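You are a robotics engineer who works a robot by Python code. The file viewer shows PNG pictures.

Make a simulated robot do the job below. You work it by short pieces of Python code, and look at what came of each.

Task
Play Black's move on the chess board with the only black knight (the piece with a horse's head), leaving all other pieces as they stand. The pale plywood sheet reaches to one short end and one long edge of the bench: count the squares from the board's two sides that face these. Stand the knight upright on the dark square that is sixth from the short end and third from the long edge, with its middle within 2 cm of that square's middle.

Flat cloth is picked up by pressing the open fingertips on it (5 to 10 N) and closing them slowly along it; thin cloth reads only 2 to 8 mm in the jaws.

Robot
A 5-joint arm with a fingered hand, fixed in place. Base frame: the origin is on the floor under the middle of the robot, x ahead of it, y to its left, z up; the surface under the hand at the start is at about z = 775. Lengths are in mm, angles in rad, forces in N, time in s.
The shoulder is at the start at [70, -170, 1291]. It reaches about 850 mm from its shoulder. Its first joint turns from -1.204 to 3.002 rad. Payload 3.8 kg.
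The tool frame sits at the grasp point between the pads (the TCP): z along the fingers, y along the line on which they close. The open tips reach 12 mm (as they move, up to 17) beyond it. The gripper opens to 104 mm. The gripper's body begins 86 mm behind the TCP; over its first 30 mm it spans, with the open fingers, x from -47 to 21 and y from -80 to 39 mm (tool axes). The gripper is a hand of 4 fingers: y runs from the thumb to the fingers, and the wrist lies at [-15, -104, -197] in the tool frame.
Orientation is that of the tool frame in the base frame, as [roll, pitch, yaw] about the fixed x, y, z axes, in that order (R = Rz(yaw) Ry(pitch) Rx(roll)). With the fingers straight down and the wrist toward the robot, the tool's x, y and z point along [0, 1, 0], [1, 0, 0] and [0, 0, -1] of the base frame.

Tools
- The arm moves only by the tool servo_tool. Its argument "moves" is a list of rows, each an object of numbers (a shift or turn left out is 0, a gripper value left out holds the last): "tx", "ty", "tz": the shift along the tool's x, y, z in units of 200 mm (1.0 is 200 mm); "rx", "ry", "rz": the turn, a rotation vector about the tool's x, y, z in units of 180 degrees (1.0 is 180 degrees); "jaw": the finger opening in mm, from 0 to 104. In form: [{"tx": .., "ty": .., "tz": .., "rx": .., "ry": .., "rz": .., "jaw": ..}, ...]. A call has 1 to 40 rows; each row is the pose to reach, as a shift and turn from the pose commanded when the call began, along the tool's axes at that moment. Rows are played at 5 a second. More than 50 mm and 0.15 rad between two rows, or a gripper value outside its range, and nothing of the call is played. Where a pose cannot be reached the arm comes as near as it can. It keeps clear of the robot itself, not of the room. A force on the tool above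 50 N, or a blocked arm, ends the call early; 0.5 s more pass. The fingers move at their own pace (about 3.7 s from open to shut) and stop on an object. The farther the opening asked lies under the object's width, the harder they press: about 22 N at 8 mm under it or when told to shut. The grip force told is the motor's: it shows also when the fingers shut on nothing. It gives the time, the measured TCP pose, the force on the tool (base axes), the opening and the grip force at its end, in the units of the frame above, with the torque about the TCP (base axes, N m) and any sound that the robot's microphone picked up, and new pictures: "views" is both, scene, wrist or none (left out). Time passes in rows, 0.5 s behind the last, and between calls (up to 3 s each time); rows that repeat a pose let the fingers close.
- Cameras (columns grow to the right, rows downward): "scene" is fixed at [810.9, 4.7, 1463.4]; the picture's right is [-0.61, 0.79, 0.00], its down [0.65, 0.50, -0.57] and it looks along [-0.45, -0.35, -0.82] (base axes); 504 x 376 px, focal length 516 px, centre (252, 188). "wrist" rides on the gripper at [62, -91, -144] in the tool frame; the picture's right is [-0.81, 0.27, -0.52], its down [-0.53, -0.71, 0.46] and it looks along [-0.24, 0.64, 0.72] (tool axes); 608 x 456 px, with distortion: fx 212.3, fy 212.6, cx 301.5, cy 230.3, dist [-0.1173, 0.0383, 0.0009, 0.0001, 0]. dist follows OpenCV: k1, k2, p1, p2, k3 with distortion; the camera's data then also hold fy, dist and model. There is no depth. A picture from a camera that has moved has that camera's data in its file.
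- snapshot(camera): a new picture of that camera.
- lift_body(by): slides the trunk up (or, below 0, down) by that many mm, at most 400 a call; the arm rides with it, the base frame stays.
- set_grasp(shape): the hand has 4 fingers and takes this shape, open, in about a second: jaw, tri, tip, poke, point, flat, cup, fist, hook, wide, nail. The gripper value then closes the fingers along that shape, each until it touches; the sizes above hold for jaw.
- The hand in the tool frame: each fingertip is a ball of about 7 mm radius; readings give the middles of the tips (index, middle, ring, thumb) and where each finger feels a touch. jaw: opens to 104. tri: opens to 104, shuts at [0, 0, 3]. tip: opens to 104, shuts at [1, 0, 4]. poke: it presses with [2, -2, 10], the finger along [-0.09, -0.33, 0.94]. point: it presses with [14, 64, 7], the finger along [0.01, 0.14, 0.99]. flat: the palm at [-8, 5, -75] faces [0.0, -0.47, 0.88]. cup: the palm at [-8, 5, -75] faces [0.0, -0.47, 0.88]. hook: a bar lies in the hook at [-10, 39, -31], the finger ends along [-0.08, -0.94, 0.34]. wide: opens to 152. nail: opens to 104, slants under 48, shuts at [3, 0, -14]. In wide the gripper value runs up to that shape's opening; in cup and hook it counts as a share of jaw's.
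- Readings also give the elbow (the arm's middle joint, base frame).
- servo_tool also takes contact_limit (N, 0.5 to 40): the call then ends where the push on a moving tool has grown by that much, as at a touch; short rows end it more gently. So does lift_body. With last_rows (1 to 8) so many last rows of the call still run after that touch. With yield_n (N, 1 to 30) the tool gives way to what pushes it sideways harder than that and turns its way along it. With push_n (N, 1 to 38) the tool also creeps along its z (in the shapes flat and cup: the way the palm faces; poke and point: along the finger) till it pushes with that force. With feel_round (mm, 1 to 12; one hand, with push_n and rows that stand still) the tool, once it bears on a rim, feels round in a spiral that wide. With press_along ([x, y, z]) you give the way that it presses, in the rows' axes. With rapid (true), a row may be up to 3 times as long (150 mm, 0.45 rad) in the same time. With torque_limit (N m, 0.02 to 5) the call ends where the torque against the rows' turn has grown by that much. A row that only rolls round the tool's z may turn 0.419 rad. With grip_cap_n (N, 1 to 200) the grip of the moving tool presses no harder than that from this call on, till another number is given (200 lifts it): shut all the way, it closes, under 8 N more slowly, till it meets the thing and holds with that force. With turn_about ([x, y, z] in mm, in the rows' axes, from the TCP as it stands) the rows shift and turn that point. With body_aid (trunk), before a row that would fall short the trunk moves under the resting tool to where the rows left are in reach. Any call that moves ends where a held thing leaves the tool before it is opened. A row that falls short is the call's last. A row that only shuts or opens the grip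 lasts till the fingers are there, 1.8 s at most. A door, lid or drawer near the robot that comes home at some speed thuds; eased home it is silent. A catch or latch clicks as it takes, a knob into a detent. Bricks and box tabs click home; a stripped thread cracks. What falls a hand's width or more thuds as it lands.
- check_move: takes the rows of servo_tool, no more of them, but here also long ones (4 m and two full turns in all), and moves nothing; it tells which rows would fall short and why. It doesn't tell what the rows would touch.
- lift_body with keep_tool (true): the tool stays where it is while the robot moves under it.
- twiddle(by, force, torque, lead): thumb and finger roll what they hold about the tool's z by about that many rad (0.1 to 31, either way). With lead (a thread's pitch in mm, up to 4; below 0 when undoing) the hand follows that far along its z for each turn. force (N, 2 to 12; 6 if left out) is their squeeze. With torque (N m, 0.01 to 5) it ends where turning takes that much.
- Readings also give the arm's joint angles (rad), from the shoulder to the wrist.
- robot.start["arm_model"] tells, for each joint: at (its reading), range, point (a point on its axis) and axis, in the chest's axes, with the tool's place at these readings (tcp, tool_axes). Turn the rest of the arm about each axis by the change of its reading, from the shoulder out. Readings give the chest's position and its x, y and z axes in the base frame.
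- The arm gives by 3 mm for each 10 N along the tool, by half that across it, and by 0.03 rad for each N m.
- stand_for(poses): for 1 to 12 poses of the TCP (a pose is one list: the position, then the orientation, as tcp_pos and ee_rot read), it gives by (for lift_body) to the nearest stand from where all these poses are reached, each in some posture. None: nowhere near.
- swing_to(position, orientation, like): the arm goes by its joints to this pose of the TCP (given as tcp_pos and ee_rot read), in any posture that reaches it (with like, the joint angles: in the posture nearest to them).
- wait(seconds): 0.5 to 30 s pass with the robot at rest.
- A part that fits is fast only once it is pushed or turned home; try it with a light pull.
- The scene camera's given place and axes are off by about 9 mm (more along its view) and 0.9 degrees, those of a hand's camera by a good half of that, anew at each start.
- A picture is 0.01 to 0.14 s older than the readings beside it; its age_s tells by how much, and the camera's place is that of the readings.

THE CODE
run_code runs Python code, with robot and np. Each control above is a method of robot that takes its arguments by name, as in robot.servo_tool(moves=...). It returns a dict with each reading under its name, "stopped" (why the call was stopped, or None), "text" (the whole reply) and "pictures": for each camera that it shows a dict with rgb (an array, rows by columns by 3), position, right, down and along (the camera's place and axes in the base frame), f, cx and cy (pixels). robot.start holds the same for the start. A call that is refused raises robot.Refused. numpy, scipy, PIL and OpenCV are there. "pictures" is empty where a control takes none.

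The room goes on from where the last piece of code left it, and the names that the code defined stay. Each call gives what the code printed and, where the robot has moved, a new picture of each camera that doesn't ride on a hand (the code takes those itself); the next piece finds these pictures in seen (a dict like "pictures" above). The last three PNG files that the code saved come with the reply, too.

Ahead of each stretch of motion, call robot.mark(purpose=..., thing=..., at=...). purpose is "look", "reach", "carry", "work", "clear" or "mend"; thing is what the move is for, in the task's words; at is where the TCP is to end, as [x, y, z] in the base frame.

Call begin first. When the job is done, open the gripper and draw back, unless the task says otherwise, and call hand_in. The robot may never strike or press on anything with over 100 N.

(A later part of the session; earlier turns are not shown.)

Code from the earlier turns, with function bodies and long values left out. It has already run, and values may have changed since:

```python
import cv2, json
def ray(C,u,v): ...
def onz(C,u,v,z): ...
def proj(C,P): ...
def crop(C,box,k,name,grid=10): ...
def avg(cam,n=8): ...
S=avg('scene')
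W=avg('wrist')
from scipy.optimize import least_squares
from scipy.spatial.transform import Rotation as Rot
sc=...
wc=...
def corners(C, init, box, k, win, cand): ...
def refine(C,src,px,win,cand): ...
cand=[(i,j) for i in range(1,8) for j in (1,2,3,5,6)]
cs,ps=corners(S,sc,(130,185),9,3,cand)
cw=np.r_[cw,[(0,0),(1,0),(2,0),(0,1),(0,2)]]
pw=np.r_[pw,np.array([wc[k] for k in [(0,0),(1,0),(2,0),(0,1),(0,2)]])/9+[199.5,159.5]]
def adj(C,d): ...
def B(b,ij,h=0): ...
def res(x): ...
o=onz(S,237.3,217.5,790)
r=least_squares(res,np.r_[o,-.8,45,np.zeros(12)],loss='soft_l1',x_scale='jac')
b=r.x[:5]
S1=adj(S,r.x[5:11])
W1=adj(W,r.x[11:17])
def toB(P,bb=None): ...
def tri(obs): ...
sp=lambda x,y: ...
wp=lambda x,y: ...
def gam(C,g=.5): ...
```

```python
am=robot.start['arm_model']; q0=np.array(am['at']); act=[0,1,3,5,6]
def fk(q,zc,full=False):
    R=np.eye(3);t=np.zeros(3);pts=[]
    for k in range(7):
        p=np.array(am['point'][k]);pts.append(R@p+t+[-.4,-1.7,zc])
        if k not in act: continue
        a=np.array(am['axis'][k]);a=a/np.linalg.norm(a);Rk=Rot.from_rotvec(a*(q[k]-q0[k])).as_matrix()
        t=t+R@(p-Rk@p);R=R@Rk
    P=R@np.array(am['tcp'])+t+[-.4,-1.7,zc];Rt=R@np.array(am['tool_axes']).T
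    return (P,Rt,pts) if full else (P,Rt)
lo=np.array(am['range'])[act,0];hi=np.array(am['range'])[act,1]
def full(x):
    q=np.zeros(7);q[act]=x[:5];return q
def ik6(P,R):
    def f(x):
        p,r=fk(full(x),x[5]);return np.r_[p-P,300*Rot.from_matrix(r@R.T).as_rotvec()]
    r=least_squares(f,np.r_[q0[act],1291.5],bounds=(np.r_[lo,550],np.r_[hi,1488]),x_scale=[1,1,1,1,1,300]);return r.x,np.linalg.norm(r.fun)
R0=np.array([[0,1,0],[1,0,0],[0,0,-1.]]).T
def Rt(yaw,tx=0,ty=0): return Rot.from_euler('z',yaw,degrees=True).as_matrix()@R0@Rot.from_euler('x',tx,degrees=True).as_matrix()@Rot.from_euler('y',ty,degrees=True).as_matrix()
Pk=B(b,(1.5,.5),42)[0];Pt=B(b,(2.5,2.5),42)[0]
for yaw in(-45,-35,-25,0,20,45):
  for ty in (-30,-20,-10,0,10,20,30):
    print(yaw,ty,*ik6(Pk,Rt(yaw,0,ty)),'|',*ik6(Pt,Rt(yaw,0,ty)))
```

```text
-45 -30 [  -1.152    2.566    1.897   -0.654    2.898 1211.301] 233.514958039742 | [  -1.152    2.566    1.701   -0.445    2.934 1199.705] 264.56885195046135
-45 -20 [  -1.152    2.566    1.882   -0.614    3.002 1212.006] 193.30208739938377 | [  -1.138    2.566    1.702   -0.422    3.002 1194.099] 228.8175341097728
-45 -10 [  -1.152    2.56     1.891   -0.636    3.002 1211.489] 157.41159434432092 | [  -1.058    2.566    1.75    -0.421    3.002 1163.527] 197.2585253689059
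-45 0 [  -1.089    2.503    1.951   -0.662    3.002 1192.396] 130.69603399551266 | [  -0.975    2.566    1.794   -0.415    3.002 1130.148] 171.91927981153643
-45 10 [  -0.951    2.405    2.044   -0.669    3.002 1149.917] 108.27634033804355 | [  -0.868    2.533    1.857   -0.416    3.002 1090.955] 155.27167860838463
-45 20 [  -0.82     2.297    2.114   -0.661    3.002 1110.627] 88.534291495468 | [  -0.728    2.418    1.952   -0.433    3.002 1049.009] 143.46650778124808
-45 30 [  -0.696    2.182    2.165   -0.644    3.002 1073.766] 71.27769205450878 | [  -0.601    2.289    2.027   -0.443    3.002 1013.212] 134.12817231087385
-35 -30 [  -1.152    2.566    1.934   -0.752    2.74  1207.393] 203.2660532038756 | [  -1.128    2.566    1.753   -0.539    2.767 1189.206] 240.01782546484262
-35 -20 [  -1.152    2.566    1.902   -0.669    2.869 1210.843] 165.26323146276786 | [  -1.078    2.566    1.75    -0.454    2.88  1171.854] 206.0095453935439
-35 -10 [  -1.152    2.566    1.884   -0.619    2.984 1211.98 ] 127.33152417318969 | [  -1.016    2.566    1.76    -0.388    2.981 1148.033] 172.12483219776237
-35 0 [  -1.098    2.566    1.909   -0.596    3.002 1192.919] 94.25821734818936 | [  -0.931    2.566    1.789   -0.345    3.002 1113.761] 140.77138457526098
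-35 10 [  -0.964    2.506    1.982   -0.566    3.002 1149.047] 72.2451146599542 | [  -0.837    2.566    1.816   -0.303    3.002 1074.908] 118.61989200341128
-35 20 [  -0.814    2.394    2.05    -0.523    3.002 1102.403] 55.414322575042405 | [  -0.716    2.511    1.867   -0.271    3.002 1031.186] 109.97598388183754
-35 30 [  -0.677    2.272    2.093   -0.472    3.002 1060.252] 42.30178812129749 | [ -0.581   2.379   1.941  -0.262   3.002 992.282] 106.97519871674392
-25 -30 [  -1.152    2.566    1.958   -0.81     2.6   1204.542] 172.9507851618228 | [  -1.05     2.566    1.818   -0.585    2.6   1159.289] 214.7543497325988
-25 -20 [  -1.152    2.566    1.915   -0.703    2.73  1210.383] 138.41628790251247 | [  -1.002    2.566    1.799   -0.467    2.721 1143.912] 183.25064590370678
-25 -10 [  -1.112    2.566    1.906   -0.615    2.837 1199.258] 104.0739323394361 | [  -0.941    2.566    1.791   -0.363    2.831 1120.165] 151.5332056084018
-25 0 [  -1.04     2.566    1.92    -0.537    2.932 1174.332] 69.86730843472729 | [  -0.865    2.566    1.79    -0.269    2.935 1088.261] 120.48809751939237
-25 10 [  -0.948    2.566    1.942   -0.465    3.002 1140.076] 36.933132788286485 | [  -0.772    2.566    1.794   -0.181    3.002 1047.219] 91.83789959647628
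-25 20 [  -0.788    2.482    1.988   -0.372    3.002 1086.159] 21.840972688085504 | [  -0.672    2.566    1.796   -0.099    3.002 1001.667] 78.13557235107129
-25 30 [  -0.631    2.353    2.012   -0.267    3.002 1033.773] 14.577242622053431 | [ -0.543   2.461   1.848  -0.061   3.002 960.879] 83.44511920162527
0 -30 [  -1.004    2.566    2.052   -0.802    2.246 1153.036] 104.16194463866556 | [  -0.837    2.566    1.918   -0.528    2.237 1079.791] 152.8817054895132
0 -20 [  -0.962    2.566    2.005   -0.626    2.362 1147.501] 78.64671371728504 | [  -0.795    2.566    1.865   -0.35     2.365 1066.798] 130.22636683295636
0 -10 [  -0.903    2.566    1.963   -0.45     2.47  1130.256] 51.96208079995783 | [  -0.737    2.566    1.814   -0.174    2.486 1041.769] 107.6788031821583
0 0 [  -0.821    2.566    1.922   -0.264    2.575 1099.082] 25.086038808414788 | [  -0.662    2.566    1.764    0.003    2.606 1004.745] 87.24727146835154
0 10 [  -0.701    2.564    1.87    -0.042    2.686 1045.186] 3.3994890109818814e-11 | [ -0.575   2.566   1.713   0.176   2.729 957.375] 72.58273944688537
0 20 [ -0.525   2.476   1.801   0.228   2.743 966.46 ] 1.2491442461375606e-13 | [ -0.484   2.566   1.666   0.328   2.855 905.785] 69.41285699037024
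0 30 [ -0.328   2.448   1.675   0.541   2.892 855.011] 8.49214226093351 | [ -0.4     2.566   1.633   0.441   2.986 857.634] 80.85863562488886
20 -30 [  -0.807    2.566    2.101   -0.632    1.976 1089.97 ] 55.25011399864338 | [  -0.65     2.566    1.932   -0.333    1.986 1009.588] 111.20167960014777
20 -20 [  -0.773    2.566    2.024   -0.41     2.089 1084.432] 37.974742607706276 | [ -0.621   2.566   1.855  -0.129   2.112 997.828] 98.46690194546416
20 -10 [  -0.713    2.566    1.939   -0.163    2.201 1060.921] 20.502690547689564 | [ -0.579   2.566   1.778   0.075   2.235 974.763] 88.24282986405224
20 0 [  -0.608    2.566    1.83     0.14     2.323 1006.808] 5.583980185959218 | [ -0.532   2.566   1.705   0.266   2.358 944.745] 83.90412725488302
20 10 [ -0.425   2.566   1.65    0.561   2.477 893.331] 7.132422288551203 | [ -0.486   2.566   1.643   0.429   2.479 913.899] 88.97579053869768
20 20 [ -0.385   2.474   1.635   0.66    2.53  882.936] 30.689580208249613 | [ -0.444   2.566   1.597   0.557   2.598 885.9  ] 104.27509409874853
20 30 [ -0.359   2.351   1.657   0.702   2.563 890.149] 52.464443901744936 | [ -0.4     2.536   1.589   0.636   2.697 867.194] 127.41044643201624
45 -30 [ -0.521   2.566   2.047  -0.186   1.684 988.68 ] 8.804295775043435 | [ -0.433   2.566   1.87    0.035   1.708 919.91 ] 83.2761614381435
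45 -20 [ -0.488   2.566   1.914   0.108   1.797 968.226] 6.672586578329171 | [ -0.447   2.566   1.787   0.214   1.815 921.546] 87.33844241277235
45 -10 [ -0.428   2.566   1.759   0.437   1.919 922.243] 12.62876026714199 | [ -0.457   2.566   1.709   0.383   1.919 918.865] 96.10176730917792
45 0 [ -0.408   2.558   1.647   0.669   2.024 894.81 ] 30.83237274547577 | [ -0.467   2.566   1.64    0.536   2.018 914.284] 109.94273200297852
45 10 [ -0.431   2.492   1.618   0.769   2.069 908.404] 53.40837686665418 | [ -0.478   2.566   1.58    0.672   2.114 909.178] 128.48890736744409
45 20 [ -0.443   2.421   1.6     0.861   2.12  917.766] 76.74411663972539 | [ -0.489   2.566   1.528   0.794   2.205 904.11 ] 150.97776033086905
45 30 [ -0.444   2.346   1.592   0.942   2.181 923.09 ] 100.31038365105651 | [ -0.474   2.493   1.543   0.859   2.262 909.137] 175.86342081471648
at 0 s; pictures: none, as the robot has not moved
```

```python
rng=np.random.default_rng(0)
AX=[np.array(a)/max(np.linalg.norm(a),1e-9) for a in am['axis']];PT=[np.array(p) for p in am['point']];TA=np.array(am['tool_axes']).T
def fkb(X):
    n=len(X);R=np.tile(np.eye(3),(n,1,1));t=np.zeros((n,3))
    for m,k in enumerate(act):
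        Rk=Rot.from_rotvec(AX[k][None]*(X[:,m]-q0[k])[:,None]).as_matrix()
        t=t+np.einsum('nij,nj->ni',R,PT[k]-Rk@PT[k]);R=R@Rk
    return R@np.array(am['tcp'])+t+[-.4,-1.7,0],R@TA
def sample(P,n=150000):
    X=rng.uniform(lo,hi,(n,5))
    p,_=fkb(X);X=X[(np.linalg.norm(p[:,:2]-P[:2],axis=1)<250)&(_[:,2,2]<-.3)]
    for it in range(6):
        p,_=fkb(X);J=np.stack([(fkb(X+1e-4*np.eye(5)[m])[0]-p)[:,:2]/1e-4 for m in range(5)],-1)
        X=np.clip(X+np.einsum('nij,nj->ni',np.linalg.pinv(J),P[:2]-p[:,:2]),lo+.02,hi-.02)
    p,R=fkb(X);zc=P[2]-p[:,2];ok=(np.linalg.norm(p[:,:2]-P[:2],axis=1)<2)&(zc>550)&(zc<1488)
    return np.c_[X,zc][ok],R[ok]
def desc(R):
    return np.degrees(np.arctan2(R[...,1,1],R[...,0,1])),np.degrees(np.arcsin(R[...,2,1])),np.degrees(np.arcsin(R[...,2,0])),np.degrees(np.arccos(-R[...,2,2]))
SM={}
for nm,P in(('pick',Pk),('place',Pt)):
    X,R=sample(P,2000000);SM[nm]=(X,R);yaw,ey,ex,tilt=desc(R);print(nm,len(X))
    for y in range(-180,180,15):
        m=np.where(abs((yaw-y+180)%360-180)<4)[0]
        if len(m):
            k=m[np.argmin(tilt[m])];print(y,'tilt %.0f y-elev %.0f x-elev %.0f'%(tilt[k],ey[k],ex[k]),X[k],end=' | ')
            m=m[abs(ey[m])<6]
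            if len(m):k=m[np.argmin(tilt[m])];print('tilt %.0f x-elev %.0f'%(tilt[k],ex[k]),X[k],end='')
            print()
```

```text
pick 89338
-180 tilt 3 y-elev -1 x-elev -3 [   1.276    0.166    0.071   -1.976    2.981 1195.612] | tilt 3 x-elev -3 [   1.276    0.166    0.071   -1.976    2.981 1195.612]
-165 tilt 10 y-elev -7 x-elev -7 [   1.002    0.163    0.455   -1.987    2.729 1260.662] | tilt 10 x-elev -9 [   1.097    0.169    0.288   -1.953    2.714 1248.621]
-150 tilt 17 y-elev -15 x-elev -9 [   0.827    0.174    0.755   -1.987    2.448 1282.123] | 
-135 tilt 22 y-elev -21 x-elev -8 [   0.723    0.186    0.933   -1.948    2.2   1291.176] | 
-120 tilt 25 y-elev -25 x-elev -3 [   0.625    0.206    1.215   -1.987    1.993 1262.883] | 
-105 tilt 26 y-elev -26 x-elev 3 [   0.565    0.232    1.441   -1.987    1.678 1227.665] | 
-90 tilt 25 y-elev -24 x-elev 6 [   0.549    0.246    1.54    -1.973    1.442 1206.439] | 
-75 tilt 22 y-elev -20 x-elev 9 [   0.549    0.262    1.664   -1.987    1.233 1170.657] | tilt 50 x-elev 50 [   0.428    0.384    2.266   -1.79     1.589 1001.488]
-60 tilt 16 y-elev -13 x-elev 10 [   0.476    0.268    1.748   -1.851    0.983 1175.513] | tilt 20 x-elev 20 [   0.464    0.306    1.986   -1.871    1.054 1104.6  ]
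-45 tilt 9 y-elev -4 x-elev 8 [   0.472    0.28     1.876   -1.824    0.708 1137.883] | tilt 9 x-elev 8 [   0.472    0.28     1.876   -1.824    0.708 1137.883]
-30 tilt 1 y-elev 1 x-elev 1 [   0.491    0.276    1.931   -1.816    0.424 1114.521] | tilt 1 x-elev 1 [   0.491    0.276    1.931   -1.816    0.424 1114.521]
-15 tilt 0 y-elev -0 x-elev -0 [   0.247    0.199    1.293   -0.933    0.328 1386.267] | tilt 0 x-elev -0 [   0.247    0.199    1.293   -0.933    0.328 1386.267]
0 tilt 0 y-elev 0 x-elev 0 [  2.424   0.207   0.055  -1.83   -0.257 562.045] | tilt 0 x-elev 0 [  2.424   0.207   0.055  -1.83   -0.257 562.045]
15 tilt 4 y-elev 4 x-elev 1 [ -0.551   2.546   1.86    0.11    2.341 985.531] | tilt 4 x-elev 1 [ -0.551   2.546   1.86    0.11    2.341 985.531]
30 tilt 6 y-elev 5 x-elev -1 [ -0.421   2.546   1.791   0.316   2.251 919.427] | tilt 6 x-elev -1 [ -0.421   2.546   1.791   0.316   2.251 919.427]
45 tilt 20 y-elev 6 x-elev -19 [ -0.378   2.546   1.896   0.179   1.871 917.24 ] | tilt 20 x-elev -19 [ -0.378   2.546   1.896   0.179   1.871 917.24 ]
60 tilt 34 y-elev -23 x-elev -23 [  2.359   0.143   0.055  -1.981  -1.364 598.863] | tilt 34 x-elev -34 [ -0.273   2.546   1.935   0.181   1.552 875.34 ]
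75 tilt 40 y-elev -40 x-elev -4 [   0.87     0.098    0.159   -0.964   -1.392 1420.994] | tilt 115 x-elev -65 [  0.067   0.866   2.146  -0.034  -0.787 874.833]
90 tilt 40 y-elev -40 x-elev 5 [   0.962    0.097    0.127   -1.183   -1.644 1377.846] | 
105 tilt 38 y-elev -36 x-elev 12 [   1.059    0.1      0.055   -1.321   -1.823 1339.214] | 
120 tilt 35 y-elev -31 x-elev 14 [   1.063    0.1      0.055   -1.378   -2.094 1336.525] | 
135 tilt 27 y-elev -13 x-elev 23 [   1.309    0.124    0.055   -1.92    -2.363 1175.136] | 
150 tilt 16 y-elev -5 x-elev 15 [   1.321    0.138    0.055   -1.987   -2.729 1168.936] | tilt 16 x-elev 15 [   1.321    0.138    0.055   -1.987   -2.729 1168.936]
165 tilt 8 y-elev -2 x-elev 8 [   1.308    0.149    0.055   -1.987   -2.979 1178.515] | tilt 8 x-elev 8 [   1.308    0.149    0.055   -1.987   -2.979 1178.515]
place 61503
-180 tilt 18 y-elev -18 x-elev -2 [   1.467    0.111    0.167   -1.973    2.982 1073.716] | 
-165 tilt 20 y-elev -19 x-elev -6 [   1.414    0.123    0.178   -1.93     2.745 1103.542] | 
-150 tilt 24 y-elev -22 x-elev -9 [   1.264    0.134    0.365   -1.934    2.461 1143.3  ] | 
-135 tilt 28 y-elev -26 x-elev -9 [   1.158    0.145    0.553   -1.956    2.19  1154.964] | 
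-120 tilt 30 y-elev -29 x-elev -7 [   1.067    0.156    0.748   -1.974    1.949 1154.365] | 
-105 tilt 31 y-elev -31 x-elev 1 [   0.886    0.159    0.92    -1.8      1.701 1209.191] | 
-90 tilt 30 y-elev -30 x-elev 5 [   0.879    0.172    1.105   -1.882    1.448 1159.154] | 
-75 tilt 28 y-elev -26 x-elev 9 [   0.752    0.166    1.067   -1.607    1.24  1236.043] | 
-60 tilt 23 y-elev -19 x-elev 13 [   0.857    0.187    1.39    -1.893    0.972 1088.898] | tilt 31 x-elev 31 [   0.723    0.215    1.763   -1.777    1.107 1030.05 ]
-45 tilt 16 y-elev -12 x-elev 11 [   0.728    0.179    1.412   -1.686    0.73  1144.701] | tilt 17 x-elev 17 [   0.733    0.195    1.622   -1.742    0.754 1075.668]
-30 tilt 7 y-elev -2 x-elev 7 [   0.869    0.183    1.579   -1.846    0.41  1027.133] | tilt 7 x-elev 7 [   0.869    0.183    1.579   -1.846    0.41  1027.133]
-15 tilt 0 y-elev -0 x-elev 0 [   0.683    0.166    1.535   -1.592    0.215 1127.201] | tilt 0 x-elev 0 [   0.683    0.166    1.535   -1.592    0.215 1127.201]
0 tilt 0 y-elev 0 x-elev 0 [  2.048   0.144   0.45   -1.845  -0.108 644.291] | tilt 0 x-elev 0 [  2.048   0.144   0.45   -1.845  -0.108 644.291]
15 tilt 9 y-elev -2 x-elev -9 [  2.214   0.131   0.068  -1.654  -0.412 650.056] | tilt 9 x-elev -9 [  2.214   0.131   0.068  -1.654  -0.412 650.056]
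30 tilt 19 y-elev -12 x-elev -15 [  2.143   0.116   0.077  -1.719  -0.686 693.374] | tilt 20 x-elev -19 [  2.202   0.111   0.121  -1.682  -0.699 641.288]
45 tilt 27 y-elev -24 x-elev -12 [  2.031   0.102   0.055  -1.783  -0.945 767.203] | tilt 42 x-elev -41 [  2.256   0.082   0.253  -1.638  -1.107 554.682]
60 tilt 33 y-elev -28 x-elev -15 [  1.994   0.085   0.179  -1.882  -1.237 754.26 ] | 
75 tilt 35 y-elev -35 x-elev -4 [  1.853   0.081   0.121  -1.893  -1.373 852.067] | 
90 tilt 36 y-elev -36 x-elev -1 [  1.834   0.073   0.078  -1.902  -1.627 873.912] | 
105 tilt 35 y-elev -35 x-elev 3 [  1.811   0.07    0.059  -1.923  -1.86  892.177] | 
120 tilt 32 y-elev -31 x-elev 7 [  1.718   0.069   0.082  -1.957  -2.144 940.955] | 
135 tilt 28 y-elev -26 x-elev 10 [   1.538    0.07     0.135   -1.921   -2.395 1035.899] | 
150 tilt 23 y-elev -22 x-elev 7 [   1.538    0.081    0.159   -1.987   -2.702 1029.917] | 
165 tilt 19 y-elev -19 x-elev 3 [   1.534    0.095    0.11    -1.963   -2.982 1047.115] |
at 0 s; pictures: none, as the robot has not moved
```

```python
def ikg(P,zc,cons,x0):
    def f(x):
        p,r=fk(full(x),zc);return np.r_[p-P,cons(r)]
    r=least_squares(f,x0,bounds=(lo,hi));return r.x,np.linalg.norm(r.fun)
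xB=np.array([.4,.28,1.8,-1.6,.7])
def edge(p): # distance outside the bench's edge
    return (p[:2]-[263,-364])@np.array([-.694,.72])
for yaw,ey in((-45,0),(-45,-4),(-40,0),(-40,-4)):
  print('yaw',yaw,'ey',ey)
  for zc in (1100,1150,1200,1250,1291,1340,1380):
    x,e=ikg(Pk,zc,lambda r:5*(np.array(desc(r)[:2])-[yaw,ey]),xB);p,R,pts=fk(full(x),zc,True);d=np.array(desc(R))
    x2,e2=ikg(Pt,zc,lambda r:5*(np.array(desc(r)[1:3])-d[1:3]),x);p2,R2,pts2=fk(full(x2),zc,True)
    print(zc,x,round(e,1),d.round(0),pts[3].round(0),round(edge(pts[3])),'|',x2,round(e2,1),np.round(desc(R2)),pts2[3].round(0),round(edge(pts2[3])))
X,R=SM['place'];yaw,ey,ex,tilt=desc(R)
for nm in SM:
  X,R=SM[nm];yaw,ey,ex,tilt=desc(R)
  for y in range(-60,61,15):
    m=np.where((abs(yaw-y)<4)&(X[:,1]>1.6))[0]
    if len(m):k=m[np.argmin(tilt[m])];print(nm,y,'tilt %.0f y-elev %.0f x-elev %.0f'%(tilt[k],ey[k],ex[k]),X[k])
```

```text
yaw -45 ey 0
1100 [ 0.478  0.302  1.987 -1.85   0.81 ] 0.0 [-45.  -0.  13.  13.] [ 245. -272.  826.] 79 | [ 0.673  0.191  1.627 -1.642  0.615] 0.0 [-35.  -0.  13.  13.] [ 300. -235.  858.] 67
1150 [ 0.368  0.297  1.941 -1.687  0.853] 0.0 [-45.   0.  15.  15.] [ 214. -271.  858.] 101 | [ 0.585  0.187  1.582 -1.503  0.655] 0.0 [-35.   0.  15.  15.] [ 279. -234.  889.] 83
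1200 [ 0.274  0.29   1.87  -1.508  0.894] 0.0 [-45.  -0.  16.  16.] [ 186. -268.  895.] 122 | [ 0.512  0.183  1.512 -1.349  0.7  ] 0.0 [-37.   0.  16.  16.] [ 259. -233.  924.] 97
1250 [ 0.201  0.28   1.773 -1.317  0.931] 0.0 [-45.  -0.  18.  18.] [ 164. -265.  936.] 140 | [ 0.456  0.177  1.413 -1.18   0.747] 0.0 [-38.  -0.  18.  18.] [ 243. -231.  963.] 110
1291 [ 0.158  0.268  1.671 -1.154  0.956] 0.0 [-45.  -0.  20.  20.] [ 150. -261.  973.] 152 | [ 0.426  0.17   1.306 -1.028  0.784] 0.0 [-39.  -0.  20.  20.] [ 235. -229.  999.] 117
1340 [ 0.132  0.251  1.52  -0.951  0.977] 0.0 [-45.  -0.  22.  22.] [ 142. -256. 1018.] 162 | [ 0.416  0.161  1.138 -0.83   0.822] 0.0 [-40.  -0.  22.  22.] [ 232. -226. 1046.] 121
1380 [ 0.133  0.235  1.369 -0.781  0.986] 0.0 [-45.  -0.  24.  24.] [ 143. -250. 1057.] 165 | [ 0.437  0.152  0.953 -0.649  0.844] 0.0 [-41.  -0.  24.  24.] [ 238. -223. 1089.] 119
yaw -45 ey -4
1100 [ 0.537  0.29   1.923 -1.928  0.77 ] 0.0 [-45.  -4.  10.  11.] [ 262. -268.  836.] 70 | [ 0.732  0.183  1.549 -1.706  0.562] 0.0 [-33.  -4.  10.  11.] [ 315. -233.  872.] 58
1150 [ 0.432  0.284  1.881 -1.778  0.807] 0.0 [-45.  -4.  11.  12.] [ 233. -266.  867.] 91 | [ 0.648  0.18   1.507 -1.576  0.596] 0.0 [-34.  -4.  11.  12.] [ 295. -232.  902.] 73
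1200 [ 0.341  0.276  1.816 -1.613  0.843] 0.0 [-45.  -4.  12.  13.] [ 207. -264.  902.] 111 | [ 0.578  0.175  1.44  -1.432  0.636] 0.0 [-35.  -4.  12.  13.] [ 277. -230.  936.] 87
1250 [ 0.269  0.265  1.725 -1.436  0.877] 0.0 [-45.  -4.  14.  14.] [ 185. -260.  942.] 129 | [ 0.524  0.169  1.344 -1.273  0.679] 0.0 [-36.  -4.  14.  14.] [ 263. -228.  975.] 98
1291 [ 0.226  0.255  1.631 -1.283  0.9  ] 0.0 [-45.  -4.  15.  16.] [ 172. -257.  978.] 140 | [ 0.496  0.163  1.24  -1.13   0.714] 0.0 [-37.  -4.  15.  16.] [ 255. -226. 1011.] 105
1340 [ 0.197  0.24   1.489 -1.092  0.922] 0.0 [-45.  -4.  17.  18.] [ 163. -252. 1022.] 150 | [ 0.486  0.155  1.077 -0.941  0.752] 0.0 [-38.  -4.  17.  18.] [ 252. -224. 1057.] 108
1380 [ 0.193  0.226  1.347 -0.928  0.934] 0.0 [-45.  -4.  19.  19.] [ 162. -247. 1061.] 154 | [ 0.506  0.147  0.893 -0.764  0.776] 0.0 [-39.  -4.  19.  19.] [ 258. -221. 1101.] 106
yaw -40 ey 0
1100 [ 0.501  0.293  1.964 -1.865  0.691] 0.0 [-40.  -0.   9.   9.] [ 252. -269.  829.] 76 | [ 0.695  0.184  1.6   -1.653  0.496] 0.0 [-29.  -0.   9.   9.] [ 306. -233.  863.] 64
1150 [ 0.394  0.288  1.918 -1.709  0.73 ] 0.0 [-40.  -0.  10.  10.] [ 222. -268.  861.] 98 | [ 0.61   0.181  1.554 -1.52   0.532] 0.0 [-30.   0.  10.  10.] [ 285. -232.  893.] 80
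1200 [ 0.303  0.281  1.848 -1.539  0.767] 0.0 [-40.  -0.  12.  12.] [ 195. -265.  898.] 118 | [ 0.54   0.176  1.483 -1.373  0.572] 0.0 [-31.   0.  12.  12.] [ 267. -231.  929.] 93
1250 [ 0.233  0.27   1.752 -1.359  0.799] 0.0 [-40.   0.  13.  13.] [ 174. -262.  939.] 135 | [ 0.488  0.17   1.384 -1.211  0.613] 0.0 [-32.   0.  13.  13.] [ 252. -229.  968.] 105
1291 [ 0.193  0.259  1.653 -1.205  0.82 ] 0.0 [-40.   0.  15.  15.] [ 162. -258.  975.] 147 | [ 0.461  0.164  1.276 -1.068  0.645] 0.0 [-33.   0.  15.  15.] [ 245. -227. 1004.] 111
1340 [ 0.168  0.243  1.506 -1.015  0.837] 0.0 [-40.   0.  17.  17.] [ 154. -253. 1020.] 156 | [ 0.454  0.155  1.109 -0.88   0.678] 0.0 [-34.  -0.  17.  17.] [ 243. -224. 1052.] 115
1380 [ 0.168  0.228  1.36  -0.854  0.845] 0.0 [-40.  -0.  18.  18.] [ 154. -248. 1059.] 159 | [ 0.476  0.147  0.923 -0.705  0.697] 0.0 [-35.  -0.  18.  18.] [ 250. -221. 1095.] 112
yaw -40 ey -4
1100 [ 0.555  0.283  1.902 -1.935  0.655] 0.0 [-40.  -4.   7.   8.] [ 267. -266.  839.] 68 | [ 0.751  0.178  1.524 -1.71   0.448] 0.0 [-28.  -4.   7.   8.] [ 319. -231.  876.] 57
1150 [ 0.452  0.277  1.86  -1.789  0.69 ] 0.0 [-40.  -4.   7.   8.] [ 239. -264.  869.] 89 | [ 0.668  0.174  1.481 -1.584  0.479] 0.0 [-29.  -4.   7.   8.] [ 300. -230.  906.] 71
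1200 [ 0.364  0.268  1.795 -1.63   0.724] 0.0 [-40.  -4.   8.   9.] [ 214. -261.  905.] 108 | [ 0.601  0.169  1.413 -1.444  0.515] 0.0 [-30.  -4.   8.   9.] [ 283. -228.  941.] 84
1250 [ 0.295  0.258  1.704 -1.46   0.753] 0.0 [-40.  -4.  10.  10.] [ 193. -258.  945.] 125 | [ 0.55   0.163  1.315 -1.289  0.553] 0.0 [-31.  -4.  10.  10.] [ 270. -226.  980.] 94
1291 [ 0.254  0.247  1.61  -1.314  0.774] 0.0 [-40.  -4.  11.  12.] [ 181. -254.  980.] 136 | [ 0.525  0.158  1.209 -1.151  0.584] 0.0 [-32.  -4.  11.  12.] [ 263. -224. 1016.] 100
1340 [ 0.227  0.233  1.47  -1.131  0.792] 0.0 [-40.  -4.  13.  13.] [ 173. -249. 1025.] 145 | [ 0.519  0.15   1.042 -0.968  0.617] 0.0 [-33.  -4.  13.  13.] [ 262. -222. 1063.] 103
1380 [ 0.224  0.219  1.329 -0.974  0.802] 0.0 [-40.  -4.  14.  14.] [ 172. -245. 1064.] 149 | [ 0.543  0.142  0.853 -0.794  0.638] 0.0 [-34.  -4.  14.  14.] [ 269. -219. 1108.] 100
pick -60 tilt 46 y-elev -32 x-elev 29 [  -0.928    2.546    1.837   -0.099   -2.303 1123.848]
pick -45 tilt 34 y-elev -2 x-elev 34 [  -0.825    2.536    2.068   -0.592   -2.83  1080.668]
pick -30 tilt 28 y-elev -8 x-elev 27 [  -0.838    2.546    1.92    -0.268   -2.965 1095.353]
pick -15 tilt 16 y-elev 6 x-elev 15 [  -0.756    2.546    2.011   -0.41     2.91  1067.545]
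pick 0 tilt 8 y-elev 5 x-elev 6 [  -0.652    2.546    1.94    -0.148    2.568 1031.219]
pick 15 tilt 4 y-elev 4 x-elev 1 [ -0.551   2.546   1.86    0.11    2.341 985.531]
pick 30 tilt 6 y-elev 5 x-elev -1 [ -0.421   2.546   1.791   0.316   2.251 919.427]
pick 45 tilt 20 y-elev 6 x-elev -19 [ -0.378   2.546   1.896   0.179   1.871 917.24 ]
pick 60 tilt 34 y-elev 2 x-elev -34 [ -0.273   2.546   1.935   0.181   1.552 875.34 ]
at 0 s; pictures: none, as the robot has not moved
```

```python
def Rw(yaw,ex): 
    R=Rt(yaw,0,ex); assert abs(desc(R)[2]-ex)<.01; return R
Rg=Rw(-44.8,19.5); print(Rg)
eul=lambda R:Rot.from_matrix(R).as_euler('xyz')
for up in (90,110,130):
    Pp=Pk-Rg[:,2]*up
    x,e=ikg(Pp,1291.5,lambda r:5*(np.array(desc(r)[:2])-[-44.8,0]),xB);print(up,Pp,x,e,np.round(desc(fk(full(x),1291.5)[1]),1))
for s_ in np.linspace(0,1,11):
    p,R,pts=fk(full(q0[act]*(1-s_)+x*s_),1291.5,True);print(round(s_,1),p.round(),R[:,2].round(2),'elbow',pts[3].round(),'wrist',pts[5].round())
for n,(u,v) in dict(standL=(291,87),standR=(437,75),standB=(432,0),shadowL=(150,150),shadowR=(455,160),shadowL2=(140,20),kb=(830,220)).items(): print(n,onz(S1,u/3,v/3,770))
crop(gam(S,.6),(0,0,260,120),6,'s2.png');crop(gam(W,.5),(380,280,608,456),6,'w3.png')
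```

```text
[[ 0.664  0.71   0.235]
 [ 0.669 -0.705  0.237]
 [ 0.334  0.    -0.943]]
90 [ 542.874 -298.412  921.289] [ 0.242  0.338  1.896 -1.555  0.866] 5.215162870798886e-13 [-44.8  -0.   11.4  11.4]
110 [ 538.17  -303.15   940.142] [ 0.271  0.353  1.933 -1.639  0.842] 2.301793825230724e-13 [-44.8  -0.    9.5   9.5]
130 [ 533.466 -307.887  958.995] [ 0.303  0.367  1.966 -1.721  0.816] 5.0209821298698674e-11 [-44.8   0.    7.7   7.7]
0.0 [ 412. -282.  955.] [ 0. -0. -1.] elbow [ 262. -431. 1399.] wrist [ 307. -297. 1152.]
0.1 [ 451. -331.  988.] [ 0.18 -0.07 -0.98] elbow [ 209. -468. 1385.] wrist [ 311. -322. 1163.]
0.2 [ 474. -381. 1018.] [ 0.31 -0.15 -0.94] elbow [ 159. -494. 1355.] wrist [ 313. -344. 1168.]
0.3 [ 482. -427. 1037.] [ 0.38 -0.24 -0.89] elbow [ 117. -508. 1313.] wrist [ 314. -360. 1168.]
0.4 [ 481. -463. 1044.] [ 0.4  -0.31 -0.87] elbow [  87. -510. 1260.] wrist [ 316. -370. 1163.]
0.5 [ 476. -485. 1037.] [ 0.37 -0.34 -0.86] elbow [  72. -500. 1202.] wrist [ 323. -373. 1155.]
0.6 [ 474. -489. 1019.] [ 0.32 -0.33 -0.89] elbow [  71. -478. 1143.] wrist [ 335. -368. 1146.]
0.7 [ 478. -473.  995.] [ 0.27 -0.27 -0.93] elbow [  86. -445. 1089.] wrist [ 352. -355. 1138.]
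0.8 [ 490. -436.  973.] [ 0.21 -0.17 -0.96] elbow [ 113. -402. 1045.] wrist [ 375. -333. 1135.]
0.9 [ 510. -380.  959.] [ 0.15 -0.04 -0.99] elbow [ 150. -351. 1014.] wrist [ 402. -302. 1139.]
1.0 [ 533. -308.  959.] [ 0.09  0.09 -0.99] elbow [ 192. -293.  998.] wrist [ 430. -264. 1153.]
standL [ 312.02  -768.669  770.   ]
standR [ 242.279 -697.468  770.   ]
standB [ 183.858 -758.84   770.   ]
shadowL [ 412.979 -795.852  770.   ]
shadowR [ 297.879 -627.407  770.   ]
shadowL2 [ 326.28  -909.327  770.   ]
kb [ 194.559 -397.197  770.   ]
at 0 s; pictures: s2.png, w3.png
```

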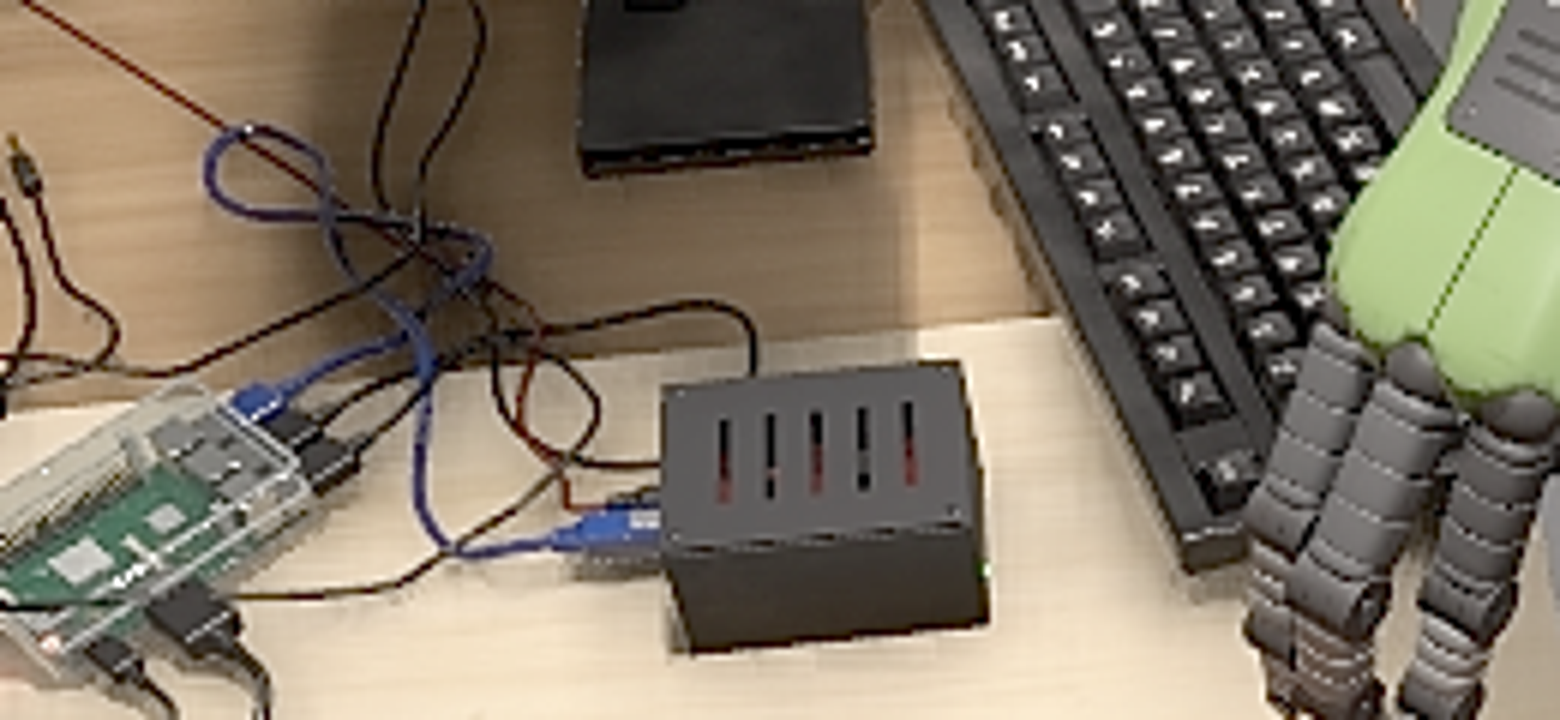

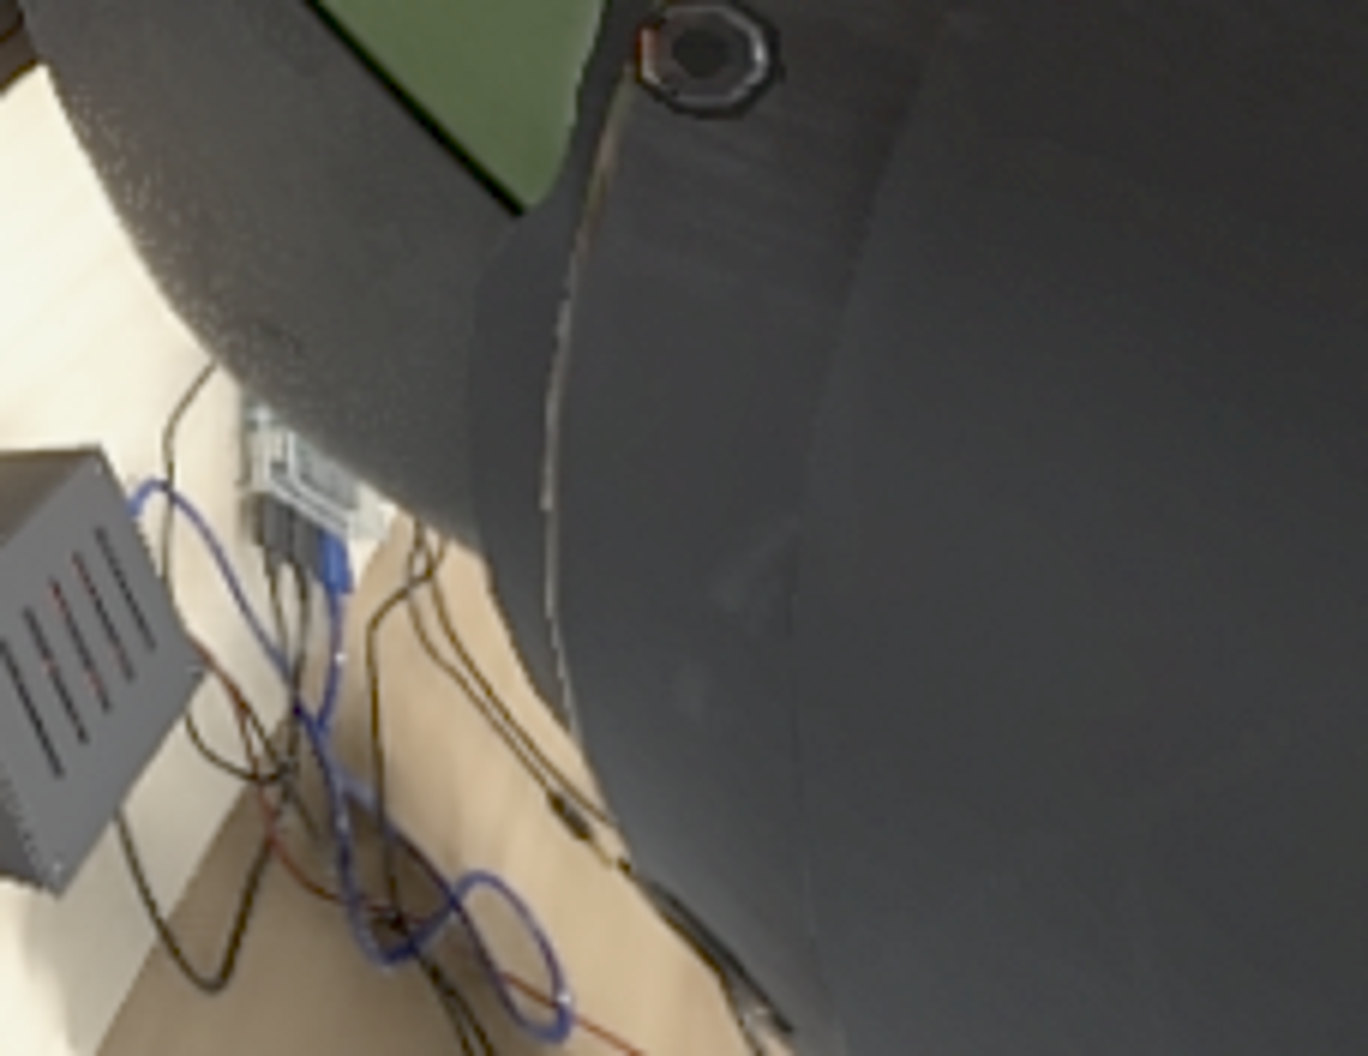

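```python
Pp=Pk+np.array([-14,-14,108.])
x,e=ikg(Pp,1291.5,lambda r:5*(np.array(desc(r)[:2])-[-44.8,0]),xB);Rp=fk(full(x),1291.5)[1]
print(Pp,x,e,desc(Rp))
print(robot.stand_for(poses=[list(map(float,np.r_[Pp,eul(Rp)]))])['text'])
robot.mark(purpose='reach',thing='black knight',at=[float(v) for v in Pk])
r=robot.set_grasp(shape='tip');print(r['text'])
try:
    r=robot.swing_to(position=[float(v) for v in Pp],orientation=[float(v) for v in eul(Rp)],like=[float(v) for v in full(x)]);print(r['text'])
    Wb=avg('wrist');Sb=avg('scene');rb=r
    crop(Wb,(0,0,608,456),2,'w0.png');crop(Sb,(40,40,340,340),4,'s0.png')
except robot.Refused as ex_: print('refused',ex_)
```

```text
[ 550.043 -291.095  944.452] [ 0.291  0.325  1.92  -1.617  0.855] 2.1940331280276494e-13 (np.float64(-44.79999999999997), np.float64(2.1713685229590755e-14), np.float64(12.144930297966244), np.float64(12.144924479916456))
by: 0.0
t: 0.9
tcp_pos: [412.0, -281.2, 953.3]
ee_rot: [-3.141, 0.001, 1.571]
wrist_force: [-0.9, 0.1, 0.3]
torque: [-0.02, 0.0, -0.02]
width: 102.8
gripper_force: 0.1
shape: tip
fingertips: [[0.9, 57.7, 3.2], [-9.4, -3.6, -41.6], [-25.0, -6.9, -50.0], [0.3, -59.1, 1.8]]
joint angles: [-0.925, 2.267, 0.0, 2.337, 0.0, -0.766, 2.269]
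elbow: [259.9, -431.2, 1400.7]
trunk travel left (down, up): [-743.0, 197.0]
chest position: [-0.5, -1.7, 1291.5]
chest axes: [[1.0, 0.0001, 0.0], [-0.0001, 1.0, 0.0002], [0.0, -0.0002, 1.0]]
t: 5.4
tcp_pos: [550.8, -290.8, 943.8]
ee_rot: [3.141, -0.209, 0.787]
wrist_force: [-0.9, -0.3, 1.6]
torque: [-0.01, -0.03, 0.01]
width: 104.1
gripper_force: 0.1
shape: tip
fingertips: [[0.9, 57.3, 3.0], [-8.7, -4.9, -47.0], [-25.1, -6.7, -55.6], [-0.5, -59.0, 2.5]]
joint angles: [0.291, 0.328, 0.0, 1.918, 0.0, -1.618, 0.857]
elbow: [191.6, -277.7, 992.4]
trunk travel left (down, up): [-743.0, 197.0]
chest position: [-0.4, -1.6, 1291.5]
chest axes: [[1.0, 0.0, -0.0001], [0.0, 1.0, 0.0001], [0.0001, -0.0001, 1.0]]
at 5 s; pictures: scene, w0.png, s0.png
```

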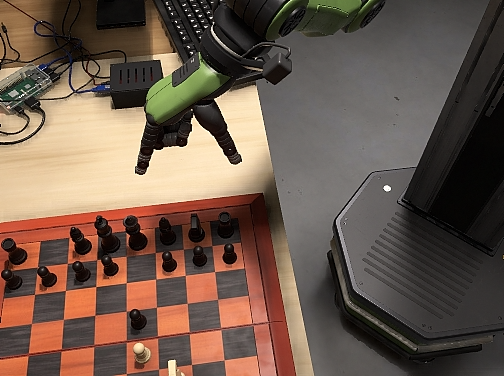

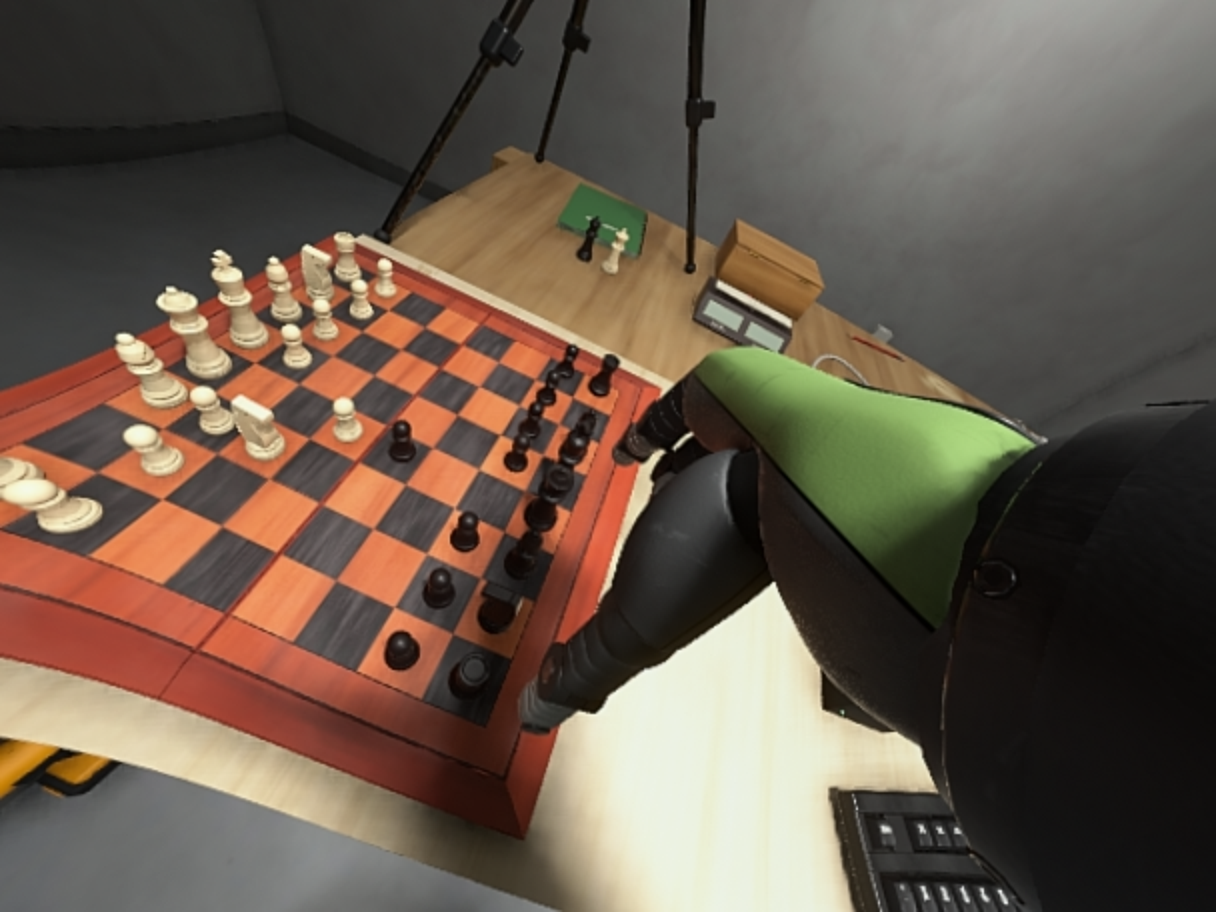

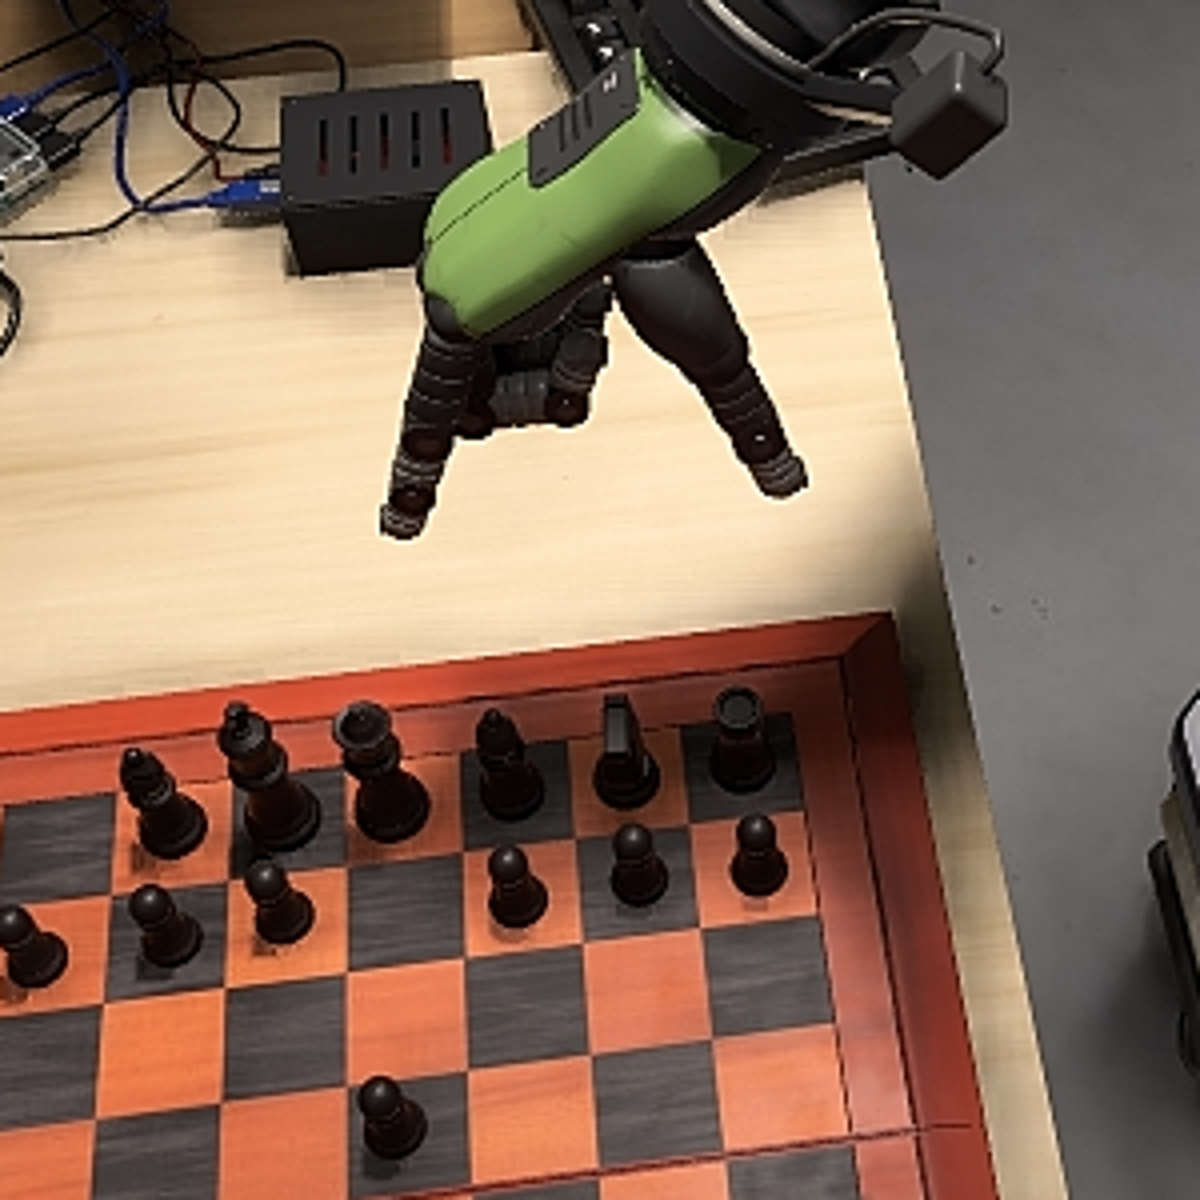

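```python
def RofC(C): return np.c_[C['right'],C['down'],C['along']]
def adjw(C,d):
    R=RofC(C);return adj(C,np.r_[R@d[:3],R@d[3:6]])
def getc(C,Cadj,cand,win=3):
    src=np.array(cand,float);return refine(C,src,proj(Cadj,B(b,src)),win,cand)
init={(1,2):(357,671),(1,3):(292,641),(2,2):(393,608),(2,3):(336,579),(3,3):(375,527),(3,2):(426,552)}
# (picked at 2x; index by projection)
dw=np.r_[RofC(W).T@r_[:3],RofC(W).T@r_[3:]] if False else np.zeros(6)
print(proj(Wb,B(b,[(0,0),(0,2),(0,3),(1,2),(1,3),(2,3),(2,2)]))*2)
cand2=[(i,j) for i in range(1,8) for j in (2,3,5)]+[(1,1),(2,1),(3,1),(4,1),(1,6),(4,6)]
cwb,pwb=getc(Wb,Wb,cand2);print(len(cwb),cwb.tolist())
views=[(W,cw,pw),(Wb,cwb,pwb)]
def fit(extra=lambda x:[]):
    def res(x):
        b=x[:5];o=[((proj(adj(S,x[5:11]),B(b,cs))-ps)/.3).ravel()]
        for k,(C,c,p) in enumerate(views):
            d=x[17+6*k:23+6*k];o+= [((proj(adjw(C,x[11:17]+d),B(b,c))-p)/.3).ravel(),d[:3]/.4,d[3:]/.001]
        return np.concatenate(o+[x[5:8]/6,x[8:11]/.009,x[11:14]/3.3,x[14:17]/.005,np.array(extra(x))])
    r=least_squares(res,np.r_[b,np.zeros(12+6*len(views))],loss='soft_l1',x_scale='jac')
    print(r.x[:17],'\n',r.x[17:],'\nsd',np.sqrt(np.diag(np.linalg.inv(r.jac.T@r.jac)))[:5],np.std(r.fun));return r.x
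xf=fit();b=xf[:5];S1=adj(S,xf[5:11]);print(B(b,[(1.5,.5),(2.5,2.5)]))
def pose(r): return np.array(r['tcp_pos']),Rot.from_euler('xyz',r['ee_rot']).as_matrix()
def tips(r): p,R=pose(r);return p+np.array(r['fingertips'])@R.T
from PIL import ImageDraw
def over(C,Ca,box,k,name,pts,rad=None):
    im=crop(C,box,k,name);d=ImageDraw.Draw(im)
    for n,P in enumerate(pts):
        u,v=(proj(Ca,P)[0]+.5-box[:2])*k;d.ellipse([u-3,v-3,u+3,v+3],fill=(0,255,255))
        if rad and rad[n]:
            a=P-Ca['position'];e1=np.cross(a,[0,0,1]);e1/=np.linalg.norm(e1);e2=np.cross(a,e1);e2/=np.linalg.norm(e2);t=np.linspace(0,6.3,30)[:,None]
            d.line([tuple(q) for q in (proj(Ca,P+rad[n]*(np.cos(t)*e1+np.sin(t)*e2))+.5-box[:2])*k],fill=(0,255,255))
    im.save(name)
T=tips(rb)[[0,3]];Wb1=adjw(Wb,xf[11:17]+xf[23:29])
over(Sb,S1,(120,120,260,190),9,'s0.png',T,[7,7])
over(gam(Wb,.6),Wb1,(200,200,340,380),7,'w0.png',list(T)+list(B(b,[(1.5,.5)]*3,[0,42,54])),[7,7,0,0,0])
g=[(2.5,5.5+dj/b[4],h) for dj in(-10,0,10) for h in(0,20,30,40,50)];g=np.array(g)
over(Wb,Wb1,(105,190,155,240),22,'w2.png',B(b,g[:,:2],g[:,2]))
```

```text
[[498.737 720.009]
 [373.89  667.543]
 [311.215 639.479]
 [409.281 606.076]
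 [352.114 579.853]
 [387.231 529.129]
 [439.877 553.494]]
Traceback (most recent call last):
  File "code11", line 12, in <module>
    cwb,pwb=getc(Wb,Wb,cand2);print(len(cwb),cwb.tolist())
            ~~~~^^^^^^^^^^^^^
  File "code11", line 6, in getc
    src=np.array(cand,float);return refine(C,src,proj(Cadj,B(b,src)),win,cand)
                                    ~~~~~~^^^^^^^^^^^^^^^^^^^^^^^^^^^^^^^^^^^^
  File "code3", line 19, in refine
    H,_=cv2.findHomography(c[ok],np.array([onz(C,*p,790)[:2] for p in p1[ok]]))
        ~~~~~~~~~~~~~~~~~~^^^^^^^^^^^^^^^^^^^^^^^^^^^^^^^^^^^^^^^^^^^^^^^^^^^^^
cv2.error: OpenCV(4.12.0) /io/opencv/modules/calib3d/src/fundam.cpp:390: error: (-28:Unknown error code -28) The input arrays should have at least 4 corresponding point sets to calculate Homography in function 'findHomography'
at 5 s; pictures: none, as the robot has not moved
```

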